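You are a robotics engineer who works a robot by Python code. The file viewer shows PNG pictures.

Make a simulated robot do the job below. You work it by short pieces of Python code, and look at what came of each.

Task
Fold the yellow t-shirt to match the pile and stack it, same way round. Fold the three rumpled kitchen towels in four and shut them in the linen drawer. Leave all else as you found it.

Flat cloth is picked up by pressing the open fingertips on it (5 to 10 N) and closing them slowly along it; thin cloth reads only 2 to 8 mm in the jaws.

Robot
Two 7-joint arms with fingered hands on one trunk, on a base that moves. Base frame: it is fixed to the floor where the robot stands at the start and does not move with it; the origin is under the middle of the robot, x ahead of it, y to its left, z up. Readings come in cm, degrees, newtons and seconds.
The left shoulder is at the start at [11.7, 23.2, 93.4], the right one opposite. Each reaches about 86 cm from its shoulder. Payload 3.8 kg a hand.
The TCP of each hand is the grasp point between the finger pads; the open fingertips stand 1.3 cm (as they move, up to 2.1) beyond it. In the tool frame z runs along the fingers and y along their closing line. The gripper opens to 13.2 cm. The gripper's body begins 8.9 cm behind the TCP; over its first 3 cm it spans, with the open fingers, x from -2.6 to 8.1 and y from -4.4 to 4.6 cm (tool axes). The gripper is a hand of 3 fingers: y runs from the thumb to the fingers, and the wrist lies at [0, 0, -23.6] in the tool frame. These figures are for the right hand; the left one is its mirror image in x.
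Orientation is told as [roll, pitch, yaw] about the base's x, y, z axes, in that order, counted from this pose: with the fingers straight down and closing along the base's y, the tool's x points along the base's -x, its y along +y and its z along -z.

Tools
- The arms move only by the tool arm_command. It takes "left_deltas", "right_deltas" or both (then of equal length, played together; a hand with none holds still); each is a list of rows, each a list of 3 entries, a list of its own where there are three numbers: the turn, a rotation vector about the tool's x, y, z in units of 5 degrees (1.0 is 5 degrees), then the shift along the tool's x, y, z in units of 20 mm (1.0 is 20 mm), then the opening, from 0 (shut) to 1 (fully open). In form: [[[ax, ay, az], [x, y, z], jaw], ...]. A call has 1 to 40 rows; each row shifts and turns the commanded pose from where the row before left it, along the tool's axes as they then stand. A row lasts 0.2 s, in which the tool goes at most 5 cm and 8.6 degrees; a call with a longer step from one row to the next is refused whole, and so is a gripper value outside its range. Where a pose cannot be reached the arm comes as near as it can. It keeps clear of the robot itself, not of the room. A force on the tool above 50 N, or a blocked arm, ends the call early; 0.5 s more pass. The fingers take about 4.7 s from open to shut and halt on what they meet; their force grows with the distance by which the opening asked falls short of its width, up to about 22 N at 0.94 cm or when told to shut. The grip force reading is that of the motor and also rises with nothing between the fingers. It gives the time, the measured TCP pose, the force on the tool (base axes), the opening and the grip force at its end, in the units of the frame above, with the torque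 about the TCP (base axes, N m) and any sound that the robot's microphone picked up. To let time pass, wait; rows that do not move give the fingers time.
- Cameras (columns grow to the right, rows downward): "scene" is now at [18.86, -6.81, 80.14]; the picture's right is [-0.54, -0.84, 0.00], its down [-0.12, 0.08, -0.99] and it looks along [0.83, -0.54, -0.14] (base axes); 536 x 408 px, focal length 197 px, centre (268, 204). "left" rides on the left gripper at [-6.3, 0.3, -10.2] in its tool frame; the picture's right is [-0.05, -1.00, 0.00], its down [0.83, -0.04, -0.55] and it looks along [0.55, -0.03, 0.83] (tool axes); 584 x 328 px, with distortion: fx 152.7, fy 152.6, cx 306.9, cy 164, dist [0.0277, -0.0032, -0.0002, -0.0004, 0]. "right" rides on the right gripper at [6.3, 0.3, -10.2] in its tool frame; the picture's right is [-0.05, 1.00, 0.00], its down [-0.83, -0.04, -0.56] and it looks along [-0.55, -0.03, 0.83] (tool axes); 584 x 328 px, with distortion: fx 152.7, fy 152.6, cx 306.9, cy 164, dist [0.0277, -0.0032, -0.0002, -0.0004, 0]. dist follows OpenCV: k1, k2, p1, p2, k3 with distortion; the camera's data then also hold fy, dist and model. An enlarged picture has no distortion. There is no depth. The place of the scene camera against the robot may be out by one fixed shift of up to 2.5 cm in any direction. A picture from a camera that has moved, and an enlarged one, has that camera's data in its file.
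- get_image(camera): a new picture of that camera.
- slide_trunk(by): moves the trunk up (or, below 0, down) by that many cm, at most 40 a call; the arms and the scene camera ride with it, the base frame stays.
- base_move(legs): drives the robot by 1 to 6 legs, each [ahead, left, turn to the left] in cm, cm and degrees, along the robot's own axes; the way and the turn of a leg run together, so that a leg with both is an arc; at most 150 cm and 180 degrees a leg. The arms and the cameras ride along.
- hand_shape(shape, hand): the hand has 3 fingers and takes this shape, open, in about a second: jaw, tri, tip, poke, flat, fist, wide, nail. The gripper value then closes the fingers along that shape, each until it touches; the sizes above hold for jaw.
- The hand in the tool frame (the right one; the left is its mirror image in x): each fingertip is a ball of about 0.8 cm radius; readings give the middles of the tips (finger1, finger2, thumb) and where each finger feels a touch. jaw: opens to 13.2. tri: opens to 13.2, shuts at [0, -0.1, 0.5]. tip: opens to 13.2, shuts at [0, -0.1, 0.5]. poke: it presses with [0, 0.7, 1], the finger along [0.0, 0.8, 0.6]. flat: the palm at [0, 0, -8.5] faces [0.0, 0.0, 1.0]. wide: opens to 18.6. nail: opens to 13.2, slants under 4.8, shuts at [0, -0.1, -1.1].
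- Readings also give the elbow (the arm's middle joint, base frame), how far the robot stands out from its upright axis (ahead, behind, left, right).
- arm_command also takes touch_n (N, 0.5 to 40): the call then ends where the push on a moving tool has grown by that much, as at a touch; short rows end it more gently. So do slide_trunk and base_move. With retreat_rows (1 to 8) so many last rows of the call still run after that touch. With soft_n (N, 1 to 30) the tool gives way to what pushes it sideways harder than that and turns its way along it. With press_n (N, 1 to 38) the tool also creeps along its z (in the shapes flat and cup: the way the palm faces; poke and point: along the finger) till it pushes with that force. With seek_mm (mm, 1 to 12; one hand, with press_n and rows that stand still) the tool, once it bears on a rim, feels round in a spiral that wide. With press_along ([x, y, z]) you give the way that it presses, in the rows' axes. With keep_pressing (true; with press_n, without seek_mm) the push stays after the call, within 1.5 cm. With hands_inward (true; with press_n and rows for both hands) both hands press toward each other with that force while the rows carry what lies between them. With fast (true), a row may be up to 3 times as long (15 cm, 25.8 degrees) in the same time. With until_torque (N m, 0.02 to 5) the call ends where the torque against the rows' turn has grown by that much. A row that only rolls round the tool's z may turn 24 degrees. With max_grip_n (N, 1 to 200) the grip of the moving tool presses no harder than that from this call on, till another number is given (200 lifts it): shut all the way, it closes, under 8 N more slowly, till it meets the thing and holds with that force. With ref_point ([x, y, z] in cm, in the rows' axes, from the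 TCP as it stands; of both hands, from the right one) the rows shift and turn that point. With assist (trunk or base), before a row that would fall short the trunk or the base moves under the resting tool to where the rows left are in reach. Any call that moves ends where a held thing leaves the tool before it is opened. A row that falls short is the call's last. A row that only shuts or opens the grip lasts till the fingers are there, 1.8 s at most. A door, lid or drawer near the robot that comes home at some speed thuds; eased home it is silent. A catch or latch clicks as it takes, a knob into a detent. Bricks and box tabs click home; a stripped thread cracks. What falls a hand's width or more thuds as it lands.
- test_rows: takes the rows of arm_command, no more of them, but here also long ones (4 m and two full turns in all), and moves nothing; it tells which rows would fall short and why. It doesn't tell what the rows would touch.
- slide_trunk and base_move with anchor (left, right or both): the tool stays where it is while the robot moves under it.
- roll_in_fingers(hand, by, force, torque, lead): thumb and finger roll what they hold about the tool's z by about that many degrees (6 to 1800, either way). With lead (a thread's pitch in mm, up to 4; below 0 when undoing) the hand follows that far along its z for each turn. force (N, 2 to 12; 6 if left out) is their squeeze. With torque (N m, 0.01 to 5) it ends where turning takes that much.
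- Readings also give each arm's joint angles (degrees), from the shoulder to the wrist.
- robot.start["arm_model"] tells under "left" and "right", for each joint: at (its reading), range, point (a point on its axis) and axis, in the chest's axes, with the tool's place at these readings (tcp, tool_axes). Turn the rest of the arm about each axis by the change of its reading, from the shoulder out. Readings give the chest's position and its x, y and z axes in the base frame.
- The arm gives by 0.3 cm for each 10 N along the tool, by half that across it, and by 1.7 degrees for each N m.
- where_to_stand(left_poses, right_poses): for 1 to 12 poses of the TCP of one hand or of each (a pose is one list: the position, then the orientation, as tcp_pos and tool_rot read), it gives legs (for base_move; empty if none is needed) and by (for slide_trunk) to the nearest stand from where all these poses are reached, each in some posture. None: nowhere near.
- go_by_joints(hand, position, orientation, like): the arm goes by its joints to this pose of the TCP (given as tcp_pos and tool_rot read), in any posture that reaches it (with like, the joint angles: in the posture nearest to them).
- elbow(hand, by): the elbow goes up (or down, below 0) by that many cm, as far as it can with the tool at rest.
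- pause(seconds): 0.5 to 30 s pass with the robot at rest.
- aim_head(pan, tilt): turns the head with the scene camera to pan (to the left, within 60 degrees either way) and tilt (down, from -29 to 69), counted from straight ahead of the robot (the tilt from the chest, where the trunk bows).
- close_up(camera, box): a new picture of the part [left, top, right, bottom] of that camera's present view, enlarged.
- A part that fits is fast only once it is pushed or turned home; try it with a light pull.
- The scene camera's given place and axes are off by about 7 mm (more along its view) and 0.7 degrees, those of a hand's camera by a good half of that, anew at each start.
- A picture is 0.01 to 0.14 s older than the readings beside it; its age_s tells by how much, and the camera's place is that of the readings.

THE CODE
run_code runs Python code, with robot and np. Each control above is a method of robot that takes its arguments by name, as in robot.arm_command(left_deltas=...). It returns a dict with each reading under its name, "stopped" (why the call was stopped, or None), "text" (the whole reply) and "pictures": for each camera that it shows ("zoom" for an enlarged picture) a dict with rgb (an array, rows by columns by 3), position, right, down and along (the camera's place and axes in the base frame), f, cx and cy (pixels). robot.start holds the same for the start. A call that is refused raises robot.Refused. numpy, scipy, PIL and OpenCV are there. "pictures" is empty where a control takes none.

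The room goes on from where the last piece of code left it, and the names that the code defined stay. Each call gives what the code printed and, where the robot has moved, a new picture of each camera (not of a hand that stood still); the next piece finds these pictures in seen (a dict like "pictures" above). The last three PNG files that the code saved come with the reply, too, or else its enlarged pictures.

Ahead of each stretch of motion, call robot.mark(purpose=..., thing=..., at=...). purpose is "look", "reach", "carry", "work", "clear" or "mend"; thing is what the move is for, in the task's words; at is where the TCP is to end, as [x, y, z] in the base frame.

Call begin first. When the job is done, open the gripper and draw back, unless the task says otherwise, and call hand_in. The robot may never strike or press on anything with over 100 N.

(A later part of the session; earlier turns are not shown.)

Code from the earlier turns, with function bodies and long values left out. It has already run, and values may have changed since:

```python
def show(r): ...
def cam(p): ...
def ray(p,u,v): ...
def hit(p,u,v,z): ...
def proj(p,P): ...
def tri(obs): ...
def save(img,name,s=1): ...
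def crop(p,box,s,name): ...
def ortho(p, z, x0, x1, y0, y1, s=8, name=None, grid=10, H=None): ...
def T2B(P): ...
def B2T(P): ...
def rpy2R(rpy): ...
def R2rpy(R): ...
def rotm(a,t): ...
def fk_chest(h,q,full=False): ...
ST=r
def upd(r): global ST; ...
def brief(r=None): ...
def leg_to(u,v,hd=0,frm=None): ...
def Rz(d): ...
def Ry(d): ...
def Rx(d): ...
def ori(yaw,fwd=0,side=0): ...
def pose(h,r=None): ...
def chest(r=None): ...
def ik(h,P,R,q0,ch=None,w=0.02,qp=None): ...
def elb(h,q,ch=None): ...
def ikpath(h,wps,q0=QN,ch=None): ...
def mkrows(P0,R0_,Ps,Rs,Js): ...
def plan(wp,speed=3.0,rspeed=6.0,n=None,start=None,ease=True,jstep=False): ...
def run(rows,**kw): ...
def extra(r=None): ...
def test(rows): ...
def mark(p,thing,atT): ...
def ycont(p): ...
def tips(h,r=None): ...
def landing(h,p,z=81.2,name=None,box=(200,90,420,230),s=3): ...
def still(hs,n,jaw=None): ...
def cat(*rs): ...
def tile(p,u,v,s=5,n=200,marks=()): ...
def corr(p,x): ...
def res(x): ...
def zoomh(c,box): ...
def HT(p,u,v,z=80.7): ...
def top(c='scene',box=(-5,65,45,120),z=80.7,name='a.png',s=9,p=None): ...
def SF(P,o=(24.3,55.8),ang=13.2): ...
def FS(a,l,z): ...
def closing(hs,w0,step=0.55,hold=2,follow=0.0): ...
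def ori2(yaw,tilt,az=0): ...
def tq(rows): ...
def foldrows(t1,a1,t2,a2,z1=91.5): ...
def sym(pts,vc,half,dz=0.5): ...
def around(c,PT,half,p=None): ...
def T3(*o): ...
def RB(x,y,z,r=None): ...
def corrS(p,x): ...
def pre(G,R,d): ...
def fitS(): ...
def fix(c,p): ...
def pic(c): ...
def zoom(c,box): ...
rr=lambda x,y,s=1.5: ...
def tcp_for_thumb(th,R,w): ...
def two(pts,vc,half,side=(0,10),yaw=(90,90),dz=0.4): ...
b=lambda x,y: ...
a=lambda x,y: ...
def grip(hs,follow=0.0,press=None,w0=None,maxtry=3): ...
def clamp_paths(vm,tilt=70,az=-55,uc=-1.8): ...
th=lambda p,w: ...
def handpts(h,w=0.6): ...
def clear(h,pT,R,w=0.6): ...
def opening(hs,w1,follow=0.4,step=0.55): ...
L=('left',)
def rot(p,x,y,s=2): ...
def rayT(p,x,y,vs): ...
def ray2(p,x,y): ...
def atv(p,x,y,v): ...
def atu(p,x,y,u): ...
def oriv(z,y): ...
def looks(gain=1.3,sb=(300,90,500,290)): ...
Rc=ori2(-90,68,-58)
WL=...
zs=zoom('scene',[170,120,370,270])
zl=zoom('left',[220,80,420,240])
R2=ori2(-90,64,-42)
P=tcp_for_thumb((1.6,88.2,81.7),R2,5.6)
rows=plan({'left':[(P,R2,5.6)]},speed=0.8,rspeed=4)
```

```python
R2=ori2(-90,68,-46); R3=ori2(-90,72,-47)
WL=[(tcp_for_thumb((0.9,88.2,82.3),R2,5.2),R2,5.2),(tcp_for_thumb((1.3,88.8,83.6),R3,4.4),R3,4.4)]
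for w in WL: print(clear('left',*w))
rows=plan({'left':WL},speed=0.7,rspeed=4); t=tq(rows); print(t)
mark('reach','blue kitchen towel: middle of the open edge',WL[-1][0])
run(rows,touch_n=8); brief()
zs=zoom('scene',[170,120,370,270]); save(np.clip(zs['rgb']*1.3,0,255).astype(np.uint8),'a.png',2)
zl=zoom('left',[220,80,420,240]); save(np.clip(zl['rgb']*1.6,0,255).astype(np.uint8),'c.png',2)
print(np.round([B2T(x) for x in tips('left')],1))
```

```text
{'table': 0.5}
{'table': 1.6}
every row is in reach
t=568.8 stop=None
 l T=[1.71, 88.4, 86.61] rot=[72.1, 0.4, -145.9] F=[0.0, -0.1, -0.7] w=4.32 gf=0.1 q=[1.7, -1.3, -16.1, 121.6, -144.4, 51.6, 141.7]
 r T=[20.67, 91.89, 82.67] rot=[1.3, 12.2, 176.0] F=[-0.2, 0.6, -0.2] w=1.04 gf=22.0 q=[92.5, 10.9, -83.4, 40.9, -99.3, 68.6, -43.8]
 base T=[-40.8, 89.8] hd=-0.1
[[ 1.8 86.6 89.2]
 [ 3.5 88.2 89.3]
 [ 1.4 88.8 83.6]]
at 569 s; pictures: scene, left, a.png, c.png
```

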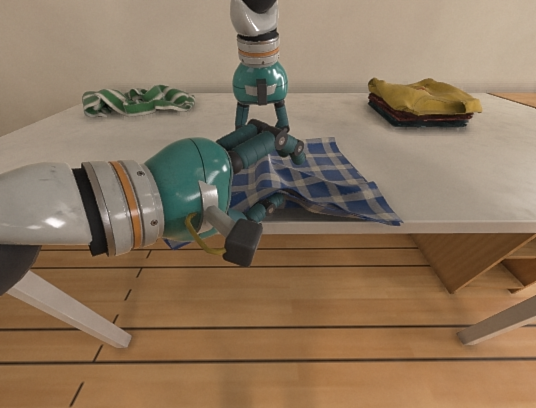

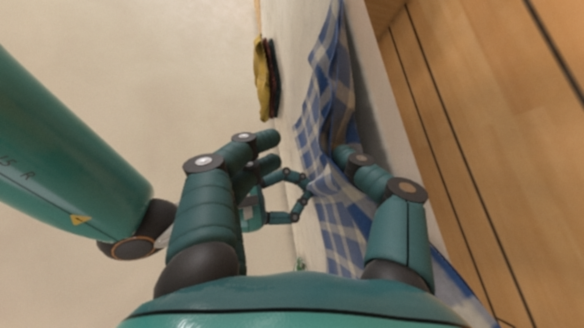

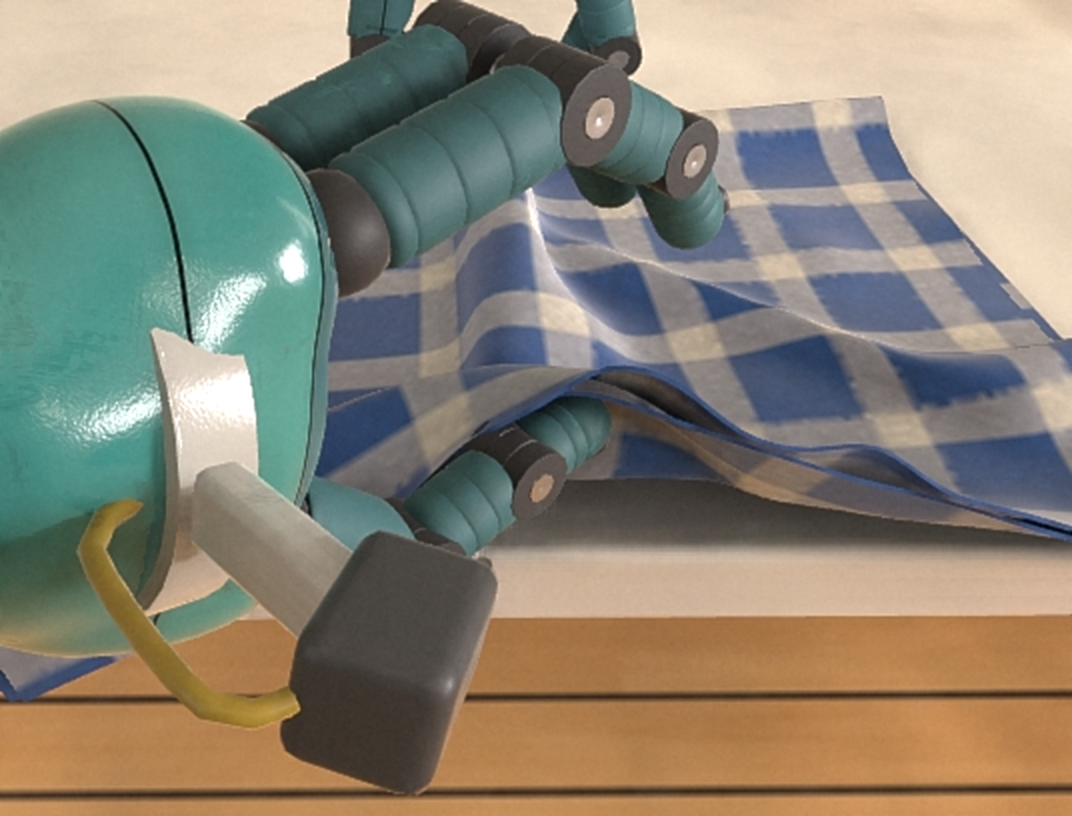

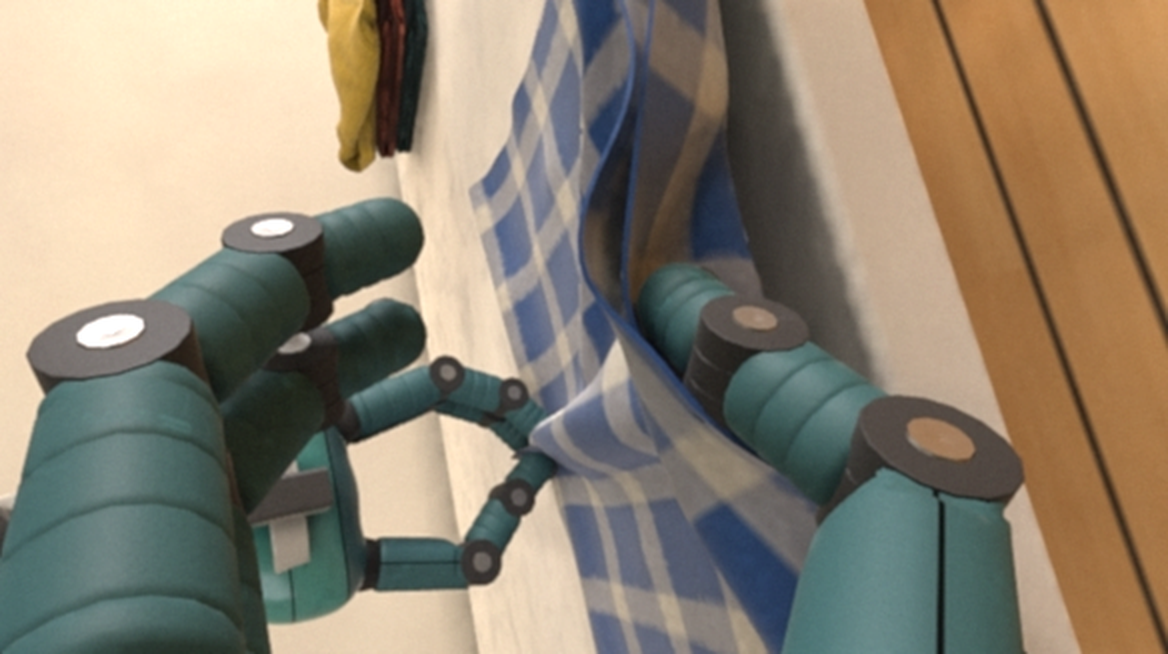

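```python
print('top layer hem',T3((zs,605/2,367/2),(zl,600/2,295/2)),T3((zs,640/2,370/2),(zl,583/2,235/2)),T3((zs,560/2,385/2),(zl,640/2,345/2)))
print('bottom layer hem',T3((zs,620/2,385/2),(zl,625/2,265/2)))
zr=zoom('right',[230,230,400,328]); save(np.clip(zr['rgb']*1.4,0,255).astype(np.uint8),'b.png',2)
zs2=zoom('scene',[245,170,315,225]); save(np.clip(zs2['rgb']*1.4,0,255).astype(np.uint8),'a.png',2)
```

```text
top layer hem (array([ 1.3, 88.3, 85.2]), [0.18, 0.18]) (array([ 0.3, 87.5, 85.8]), [0.05, 0.05]) (array([ 1.6, 89.4, 84.5]), [0.2, 0.2])
bottom layer hem (array([ 1.4, 87.8, 84.6]), [0.07, 0.07])
at 569 s; pictures: b.png, a.png
```

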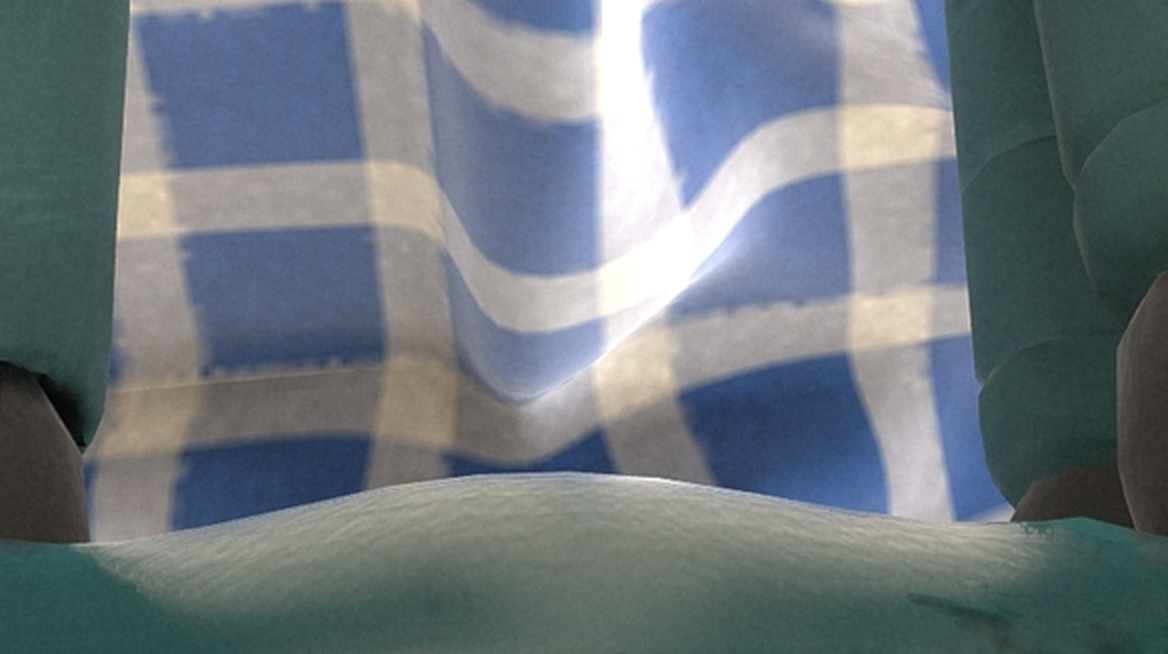

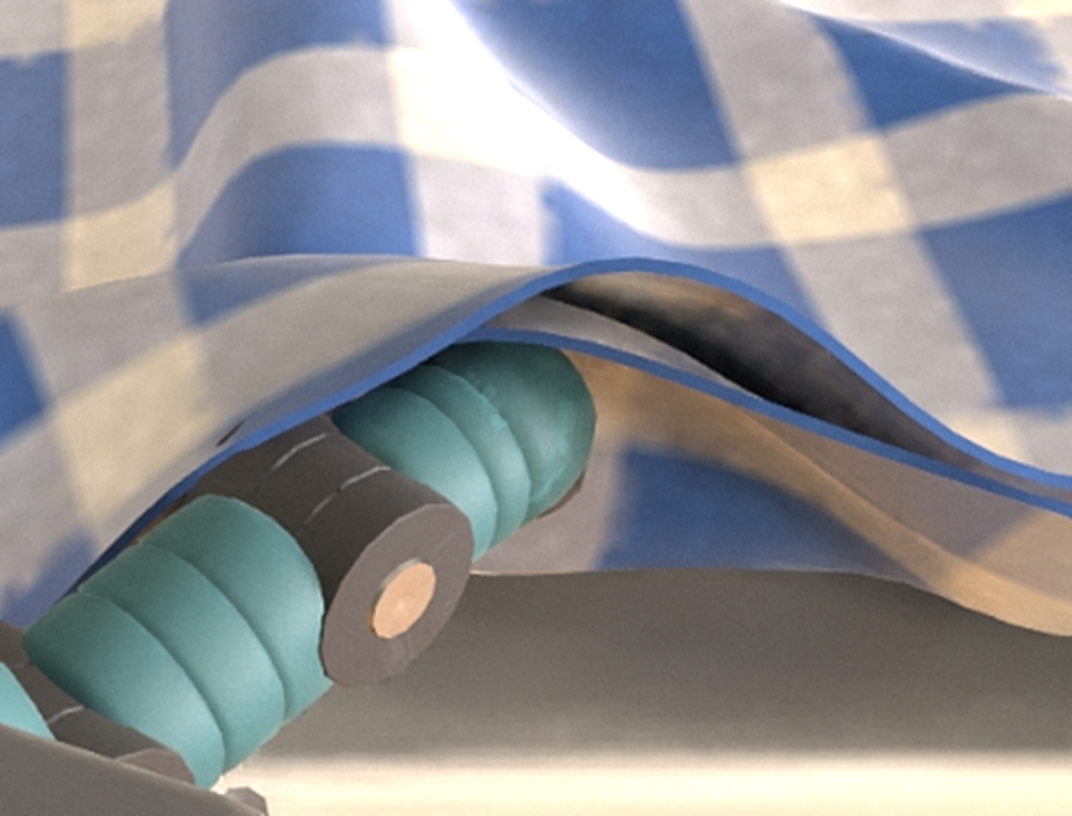

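```python
R2=ori2(-90,72,-41)
WL=[(tcp_for_thumb((-0.8,88.5,82.8),R3,4.6),R3,4.6),(tcp_for_thumb((-2.6,87.6,81.7),R2,4.8),R2,4.8)]
rows=plan({'left':WL},speed=0.8,rspeed=4); t=tq(rows); print(t)
mark('mend','blue kitchen towel: middle of the open edge',WL[-1][0])
run(rows,touch_n=8); brief()
zs=zoom('scene',[200,140,350,255]); save(np.clip(zs['rgb']*1.3,0,255).astype(np.uint8),'a.png',2)
zl=zoom('left',[220,80,420,240]); save(np.clip(zl['rgb']*1.6,0,255).astype(np.uint8),'c.png',2)
print(np.round([B2T(x) for x in tips('left')],1))
```

```text
every row is in reach
t=571.6 stop=None
 l T=[-2.19, 87.24, 84.87] rot=[72.0, -0.3, -140.4] F=[-0.2, -0.2, -0.5] w=4.72 gf=0.0 q=[-7.8, -1.9, -24.5, 124.5, -155.6, 42.9, 147.0]
 r T=[20.66, 91.91, 82.63] rot=[1.3, 12.2, 176.0] F=[-0.3, 0.6, 0.3] w=1.04 gf=22.5 q=[92.6, 11.0, -83.4, 41.2, -99.4, 68.7, -43.6]
 base T=[-40.8, 89.8] hd=-0.1
[[-1.9 85.3 87.6]
 [-0.2 87.3 87.8]
 [-2.6 87.7 81.6]]
at 572 s; pictures: scene, left, a.png, c.png
```

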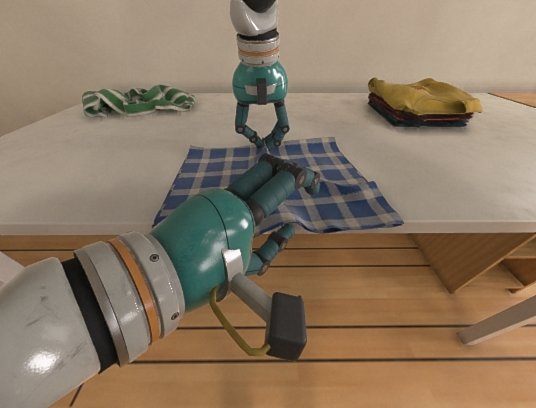

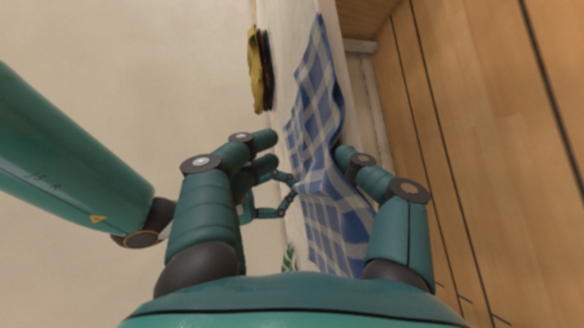

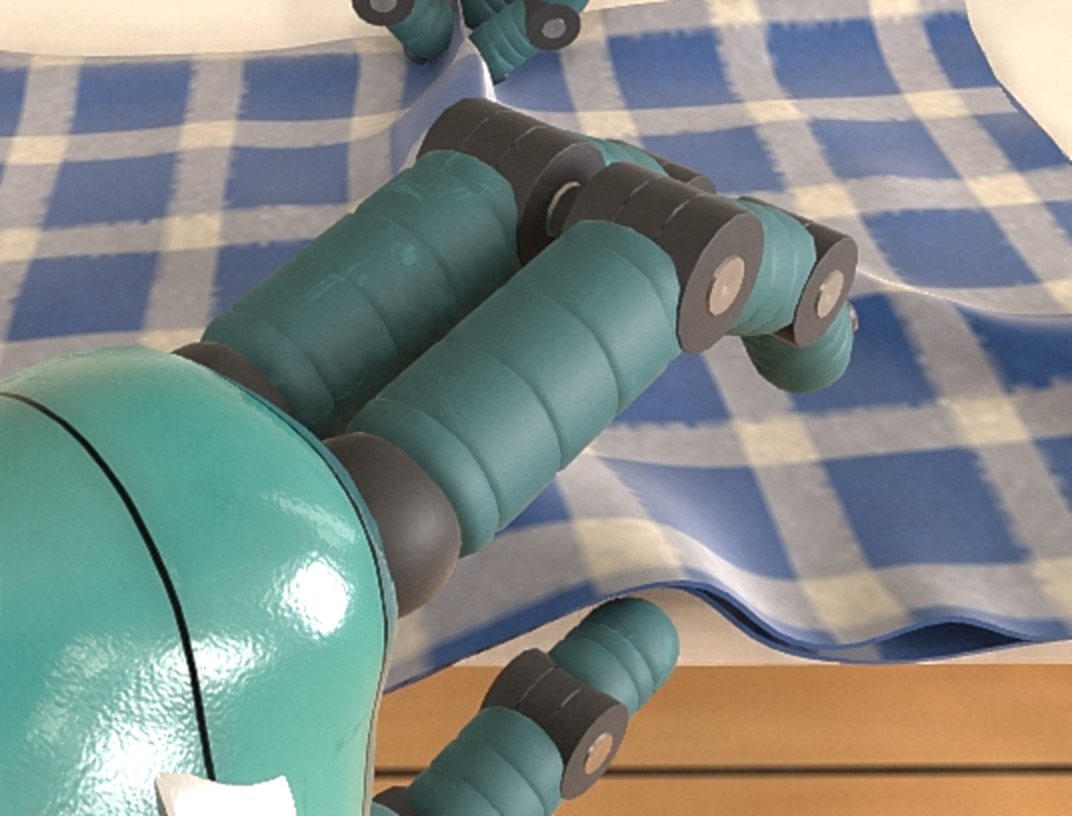

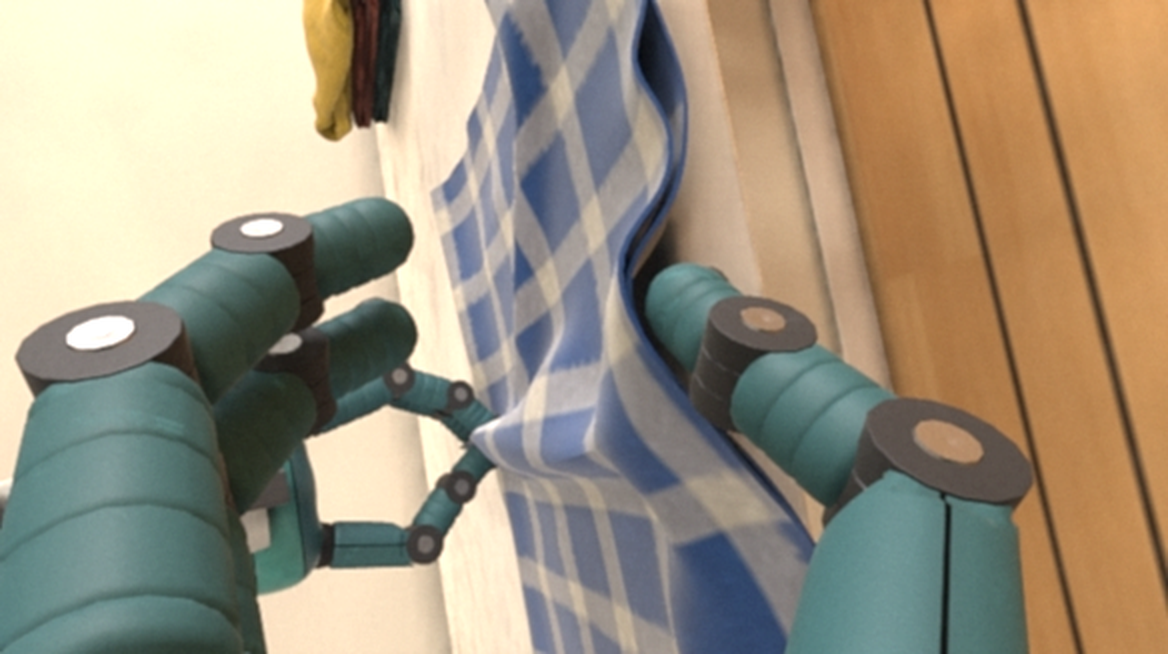

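```python
R4=ori2(-90,80,-45)
WL=[(tcp_for_thumb((-2.6,87.9,79.4),R4,4.8),R4,4.8),(tcp_for_thumb((-1.15,88.1,79.4),R4,4.8),R4,4.8),(tcp_for_thumb((-0.9,88.2,81.7),R4,4.8),R4,4.8)]
Rq=pose('right')[1]
WR=[((20.5,91.9,82.7),Rq),((19.9,91.8,82.8),Rq),((19.7,91.8,82.8),Rq)]
for w in WL: print(clear('left',*w))
rows=plan({'left':WL,'right':WR},speed=0.8,rspeed=4); t=tq(rows); print(t)
if t.startswith('every'):
    mark('reach','blue kitchen towel: middle of the open edge',WL[-1][0])
    run(rows,touch_n=8); brief()
    zs=zoom('scene',[200,140,350,255]); save(np.clip(zs['rgb']*1.3,0,255).astype(np.uint8),'a.png',2)
    zl=zoom('left',[220,80,420,240]); save(np.clip(zl['rgb']*1.6,0,255).astype(np.uint8),'c.png',2)
    print(np.round([B2T(x) for x in tips('left')],1))
```

```text
{'table': 1.8}
{'table': 0.3}
{'table': 0.9}
every row is in reach
t=574.9 stop=None
 l T=[-0.81, 88.11, 85.01] rot=[79.9, 0.0, -144.4] F=[0.0, -0.1, -0.6] w=4.75 gf=0.1 q=[-3.8, 6.5, -23.2, 118.7, -135.3, 31.9, 136.5]
 r T=[19.78, 91.85, 82.76] rot=[1.4, 12.2, 176.0] F=[0.0, 0.1, -0.3] w=1.04 gf=22.8 q=[92.4, 13.1, -83.9, 46.2, -100.0, 69.0, -40.4]
 base T=[-40.8, 89.8] hd=-0.1
[[-0.9 86.5 87.9]
 [ 0.8 88.3 88.1]
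 [-0.9 88.3 81.7]]
at 575 s; pictures: scene, right, left, a.png, c.png
```

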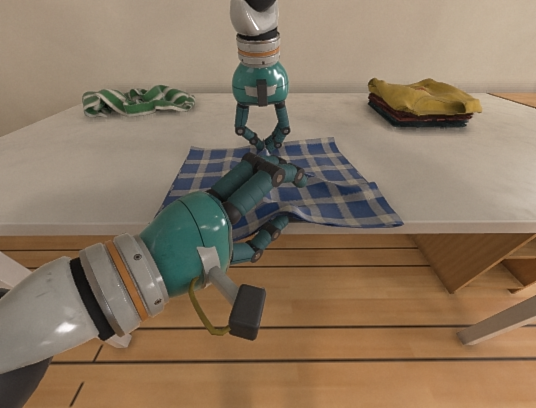

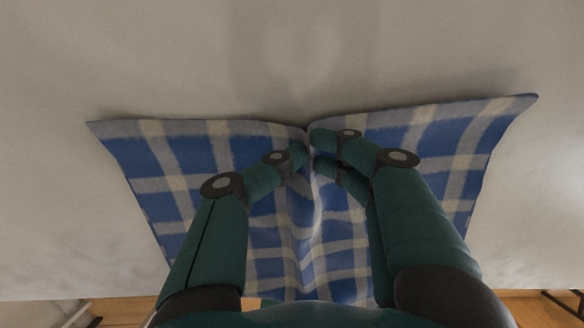

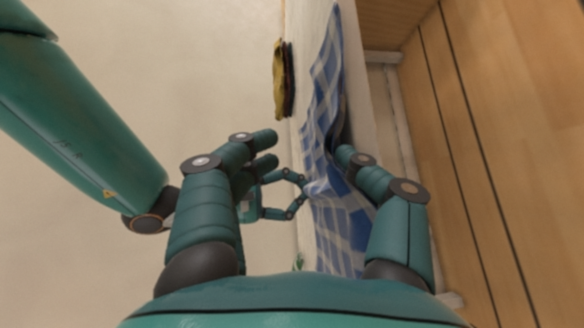

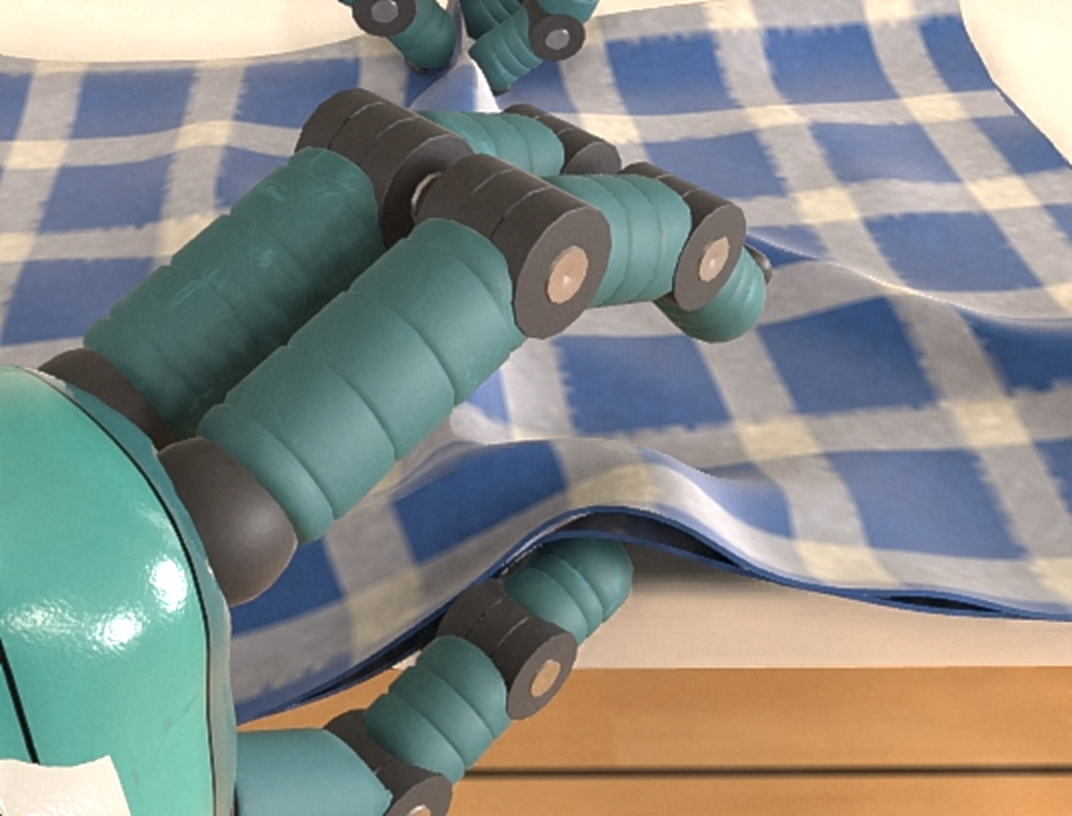

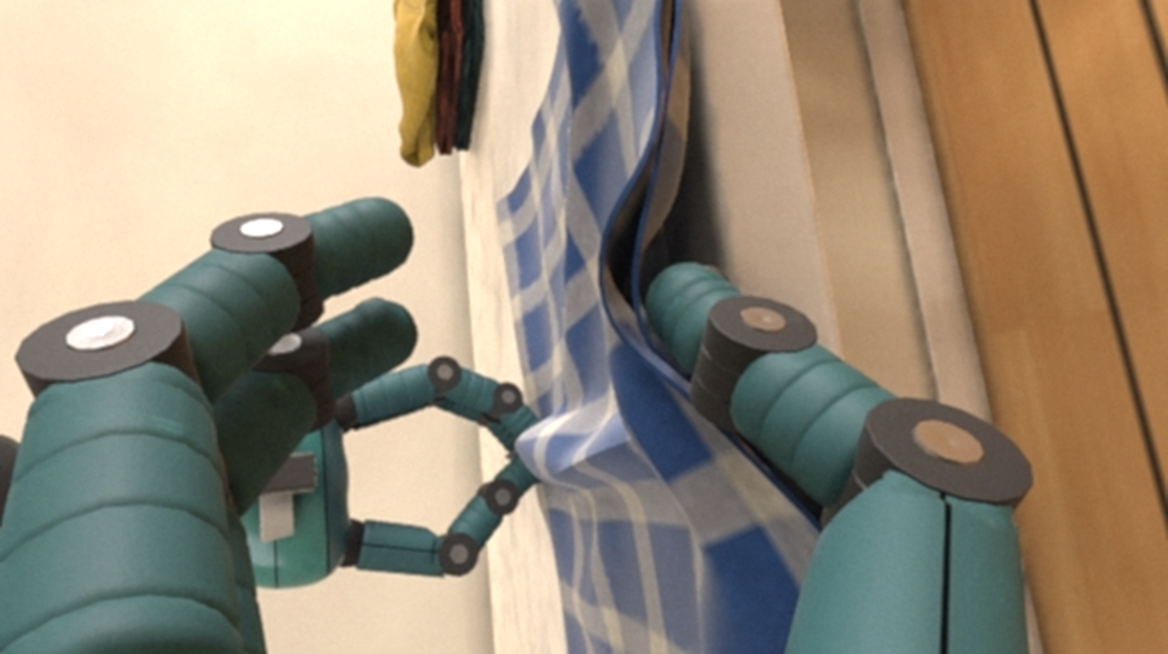

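```python
def epi(p1,xy,p2,name,us=(-3,-2.5,-2,-1.5,-1,-0.5,0)):
    return [(u,(proj(p2,T2B(atu(p1,xy[0]/2,xy[1]/2,u))[None])[0]*2).round(0).tolist()) for u in us]
print('top hem',epi(zs,(600,508),zl,''))
print('bottom hem',epi(zs,(600,533),zl,''))
print(atu(zs,300,254,-2),atu(zs,300,266.5,-2))
t_=tips('left')[2]; print(proj(zl,t_[None])*2,proj(zs,t_[None])*2)
```

```text
top hem [(-3, [555.0, 279.0]), (-2.5, [576.0, 280.0]), (-2, [596.0, 287.0]), (-1.5, [613.0, 288.0]), (-1, [630.0, 294.0]), (-0.5, [639.0, 295.0]), (0, [653.0, 296.0])]
bottom hem [(-3, [589.0, 272.0]), (-2.5, [609.0, 279.0]), (-2, [626.0, 281.0]), (-1.5, [642.0, 287.0]), (-1, [657.0, 288.0]), (-0.5, [670.0, 294.0]), (0, [682.0, 295.0])]
[-2.  88.2 84.1] [-2.  88.1 83.5]
[[693.66 300.23]] [[584.46 561.85]]
at 575 s; pictures: none, as the robot has not moved
```

```python
R5=ori2(-57,82,-44)
WL=[(tcp_for_thumb((-1.3,87.9,81.2),R5,4.8),R5,4.8),(tcp_for_thumb((0.3,87.9,81.8),R5,4.8),R5,4.8)]
for w in WL: print(clear('left',*w))
ikpath('left',[w[:2] for w in WL],ST['left_joint angles'])
rows=plan({'left':WL},speed=0.6,rspeed=5); t=tq(rows); print(t)
if t.startswith('every'):
    mark('reach','blue kitchen towel: middle of the open edge',WL[-1][0])
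    run(rows,touch_n=8); brief()
    zs=zoom('scene',[200,140,350,255]); save(np.clip(zs['rgb']*1.3,0,255).astype(np.uint8),'a.png',2)
    zl=zoom('left',[220,80,420,240]); save(np.clip(zl['rgb']*1.6,0,255).astype(np.uint8),'c.png',2)
    print(np.round([B2T(x) for x in tips('left')],1))
```

```text
{'table': 0.7}
{'table': 0.6}
l [-0.1 89.2 84. ] q [  -7.   -2.  -16.  115. -123.   37.  150.] err 0.00 elbow [-46. 112.  86.]
l [ 1.5 89.2 84.6] q [  -4.   -3.  -14.  114. -124.   38.  152.] err 0.00 elbow [-45. 111.  85.]
every row is in reach
t=578.2 stop=None
 l T=[1.54, 89.2, 84.54] rot=[80.4, -32.3, -138.0] F=[-0.1, -0.1, -0.6] w=4.75 gf=0.0 q=[-4.4, -3.3, -14.1, 114.1, -124.7, 38.1, 151.7]
 r T=[19.77, 91.85, 82.73] rot=[1.4, 12.2, 175.9] F=[0.0, 0.4, 0.1] w=1.04 gf=21.8 q=[92.3, 13.1, -83.9, 46.2, -100.0, 68.9, -40.4]
 base T=[-40.8, 89.8] hd=-0.1
[[ 2.7 88.9 87.6]
 [ 4.  90.7 86.5]
 [ 0.3 87.9 81.7]]
at 578 s; pictures: scene, left, a.png, c.png
```

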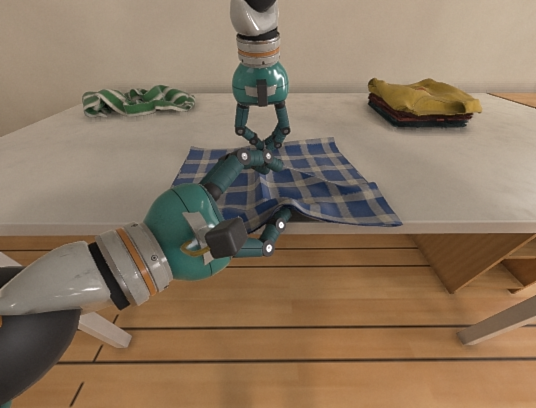

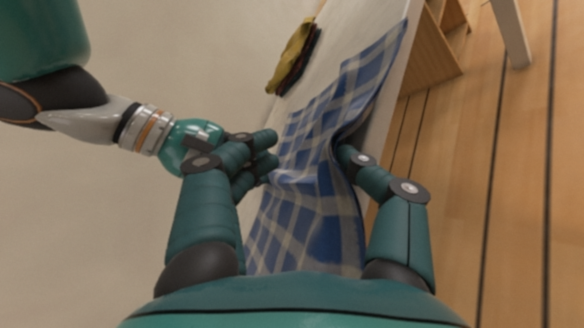

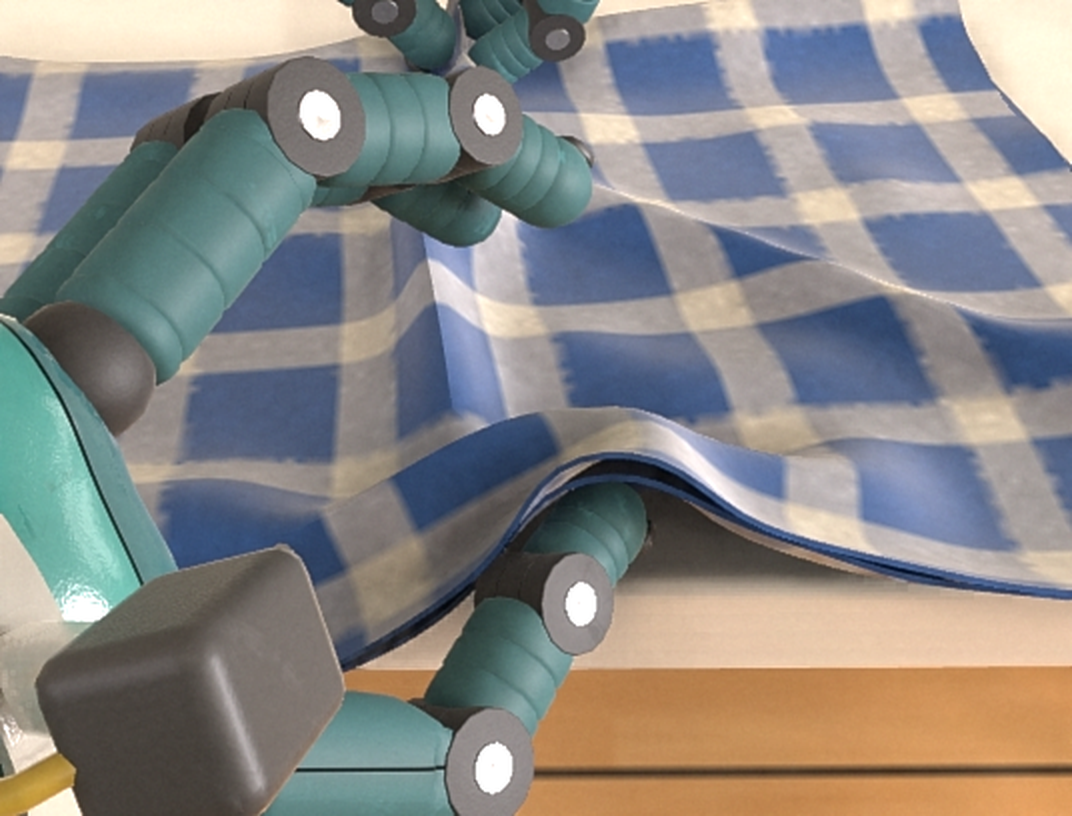

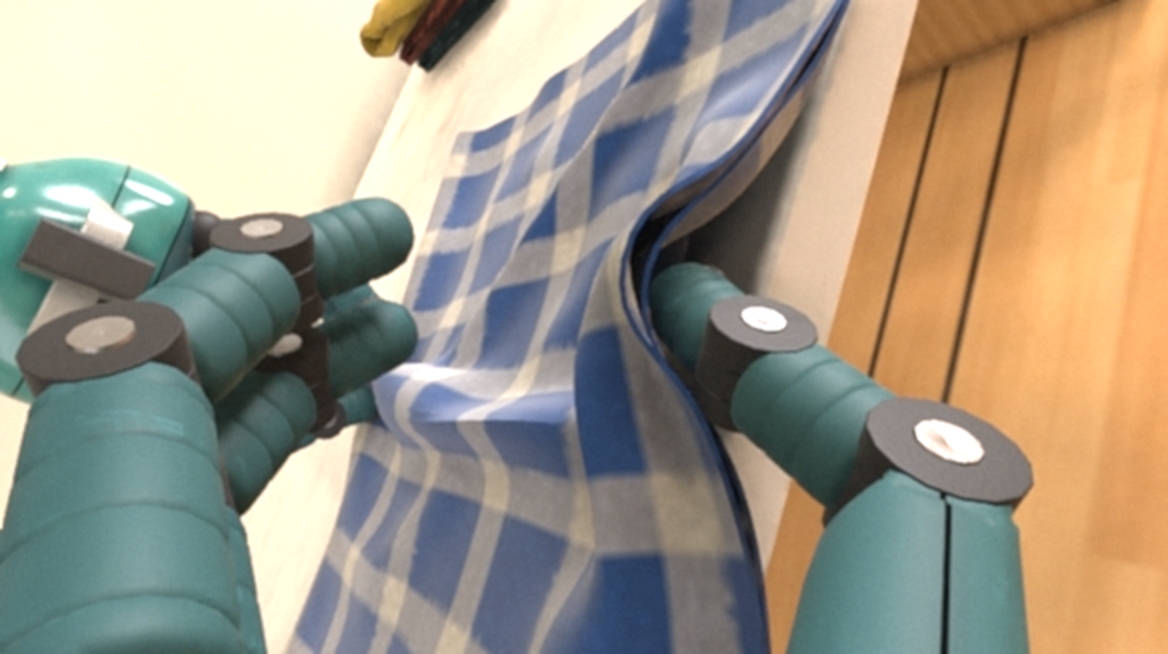

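```python
print('top hem',epi(zs,(612,454),zl,''))
print('bottom hem',epi(zs,(612,476),zl,''))
print(atu(zs,306,227,-1.3),atu(zs,306,238,-1.2))
```

```text
top hem [(-3, [634.0, 154.0]), (-2.5, [634.0, 173.0]), (-2, [638.0, 198.0]), (-1.5, [638.0, 212.0]), (-1, [642.0, 226.0]), (-0.5, [640.0, 242.0]), (0, [644.0, 253.0])]
bottom hem [(-3, [658.0, 164.0]), (-2.5, [660.0, 191.0]), (-2, [663.0, 209.0]), (-1.5, [660.0, 227.0]), (-1, [663.0, 240.0]), (-0.5, [661.0, 250.0]), (0, [662.0, 265.0])]
[-1.3 88.  84.7] [-1.2 87.9 84.1]
at 578 s; pictures: none, as the robot has not moved
```

```python
mark('reach','blue kitchen towel: middle of the open edge',(1.2,88.7,83.6))
grip(L,follow=0.25)
zs=zoom('scene',[200,140,350,255]); save(np.clip(zs['rgb']*1.3,0,255).astype(np.uint8),'a.png',2)
zl=zoom('left',[220,80,420,240]); save(np.clip(zl['rgb']*1.6,0,255).astype(np.uint8),'c.png',2)
print(np.round([B2T(x) for x in tips('left')],1))
```

```text
t=581.2 stop=None
 l T=[1.03, 88.83, 83.68] rot=[80.5, -32.2, -138.0] F=[0.2, -0.1, -0.4] w=0.00 gf=21.9 q=[-5.2, -3.1, -15.0, 113.1, -123.3, 36.5, 149.6]
 r T=[19.78, 91.86, 82.77] rot=[1.4, 12.2, 176.0] F=[-0.2, 0.2, 0.1] w=1.04 gf=21.6 q=[92.4, 13.1, -83.9, 46.2, -100.0, 69.0, -40.4]
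 base T=[-40.8, 89.8] hd=-0.1
[[ 1.2 87.8 84.7]
 [ 2.4 89.3 83.5]
 [ 1.1 88.3 83. ]]
at 581 s; pictures: scene, left, a.png, c.png
```

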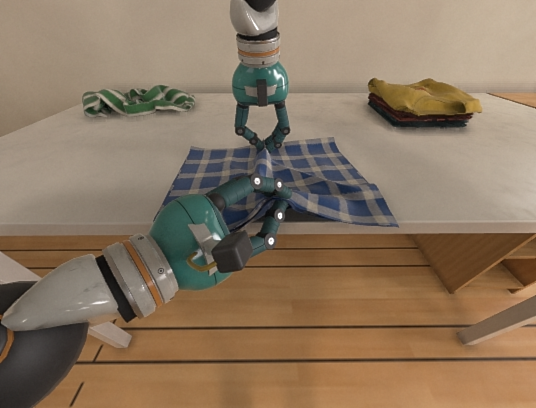

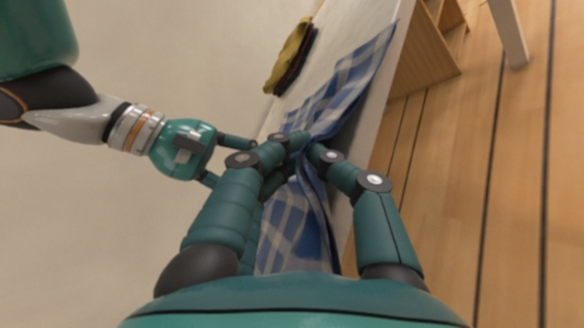

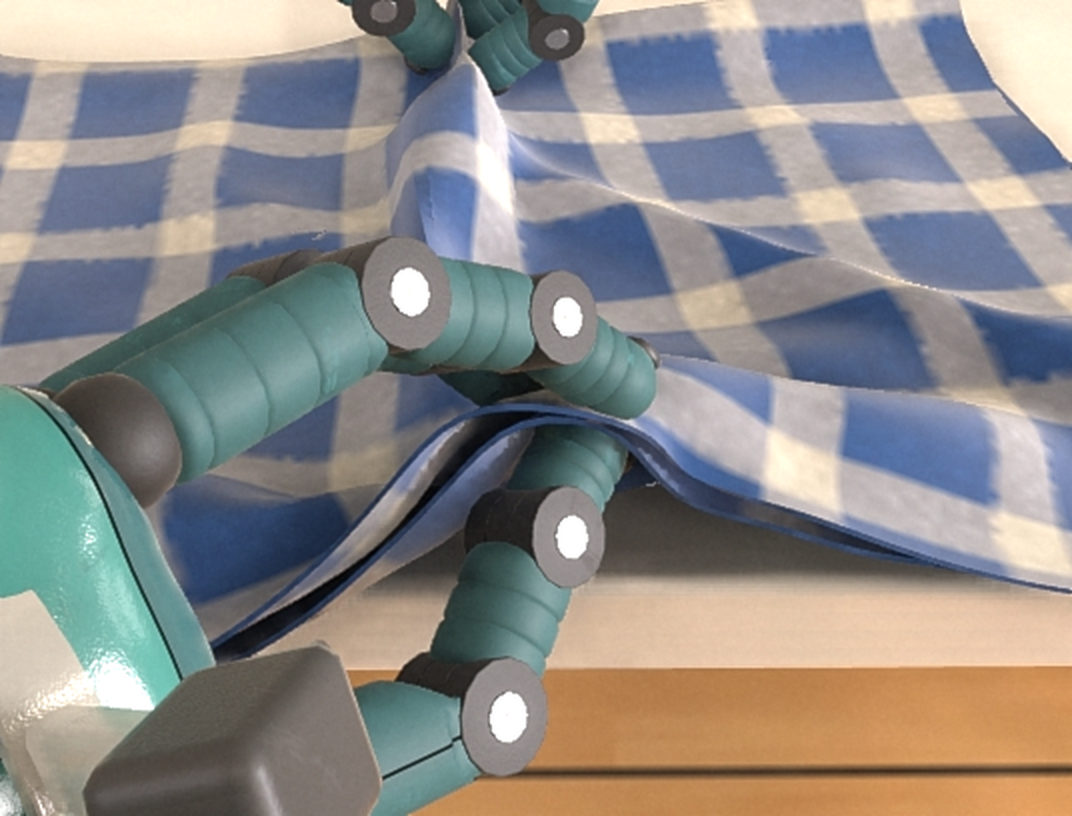

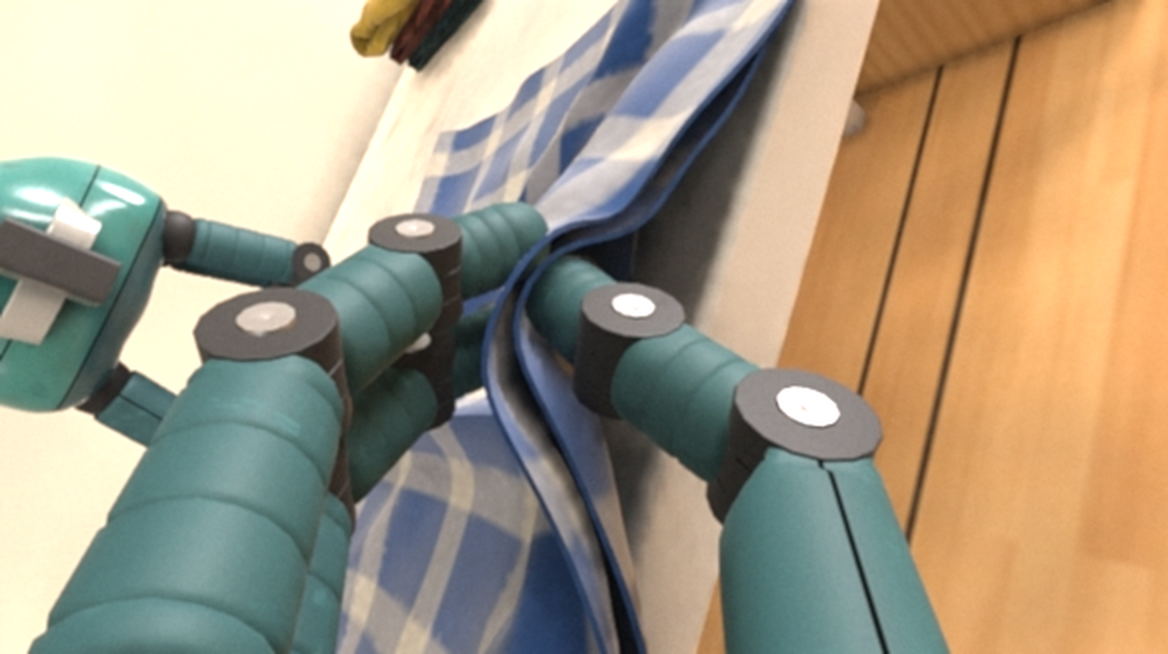

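```python
WL=[((0.6,89.0,88),ori2(-68,76,-47)),((1.2,89.5,95),ori2(-84,68,-52)),((2.0,89.8,100.5),ori2(-90,63,-52))]
WR=[((20.7,91.2,87.6),ori(184,12)),((21.9,90.3,94.8),ori(181,14)),((22.8,89.8,100.5),ori(180,17))]
rows=plan({'left':WL,'right':WR},speed=1.8); t=tq(rows); print(t)
if t.startswith('every'):
    mark('work','blue kitchen towel: second fold',WL[-1][0])
    run(rows,touch_n=8); brief()
    ps,pl,pr=pic('scene'),pic('left'),pic('right')
    save(ps['rgb'],'a.png',2); save(np.clip(pl['rgb']*1.2,0,255).astype(np.uint8),'b.png',2); save(pr['rgb'],'c.png',2)
```

```text
every row is in reach
t=588.9 stop=None
 l T=[2.11, 89.9, 100.54] rot=[63.1, -0.6, -151.0] F=[0.2, -0.2, -0.8] w=0.00 gf=21.3 q=[26.6, -2.0, -6.5, 136.0, -147.2, 93.0, 163.6]
 r T=[22.75, 89.74, 100.57] rot=[0.0, 17.0, 170.5] F=[-0.4, 0.4, -0.4] w=1.04 gf=22.4 q=[106.2, 23.3, -78.3, 53.6, -95.4, 80.0, -36.6]
 base T=[-40.8, 89.8] hd=-0.1
at 589 s; pictures: scene, right, left, a.png, b.png, c.png
```

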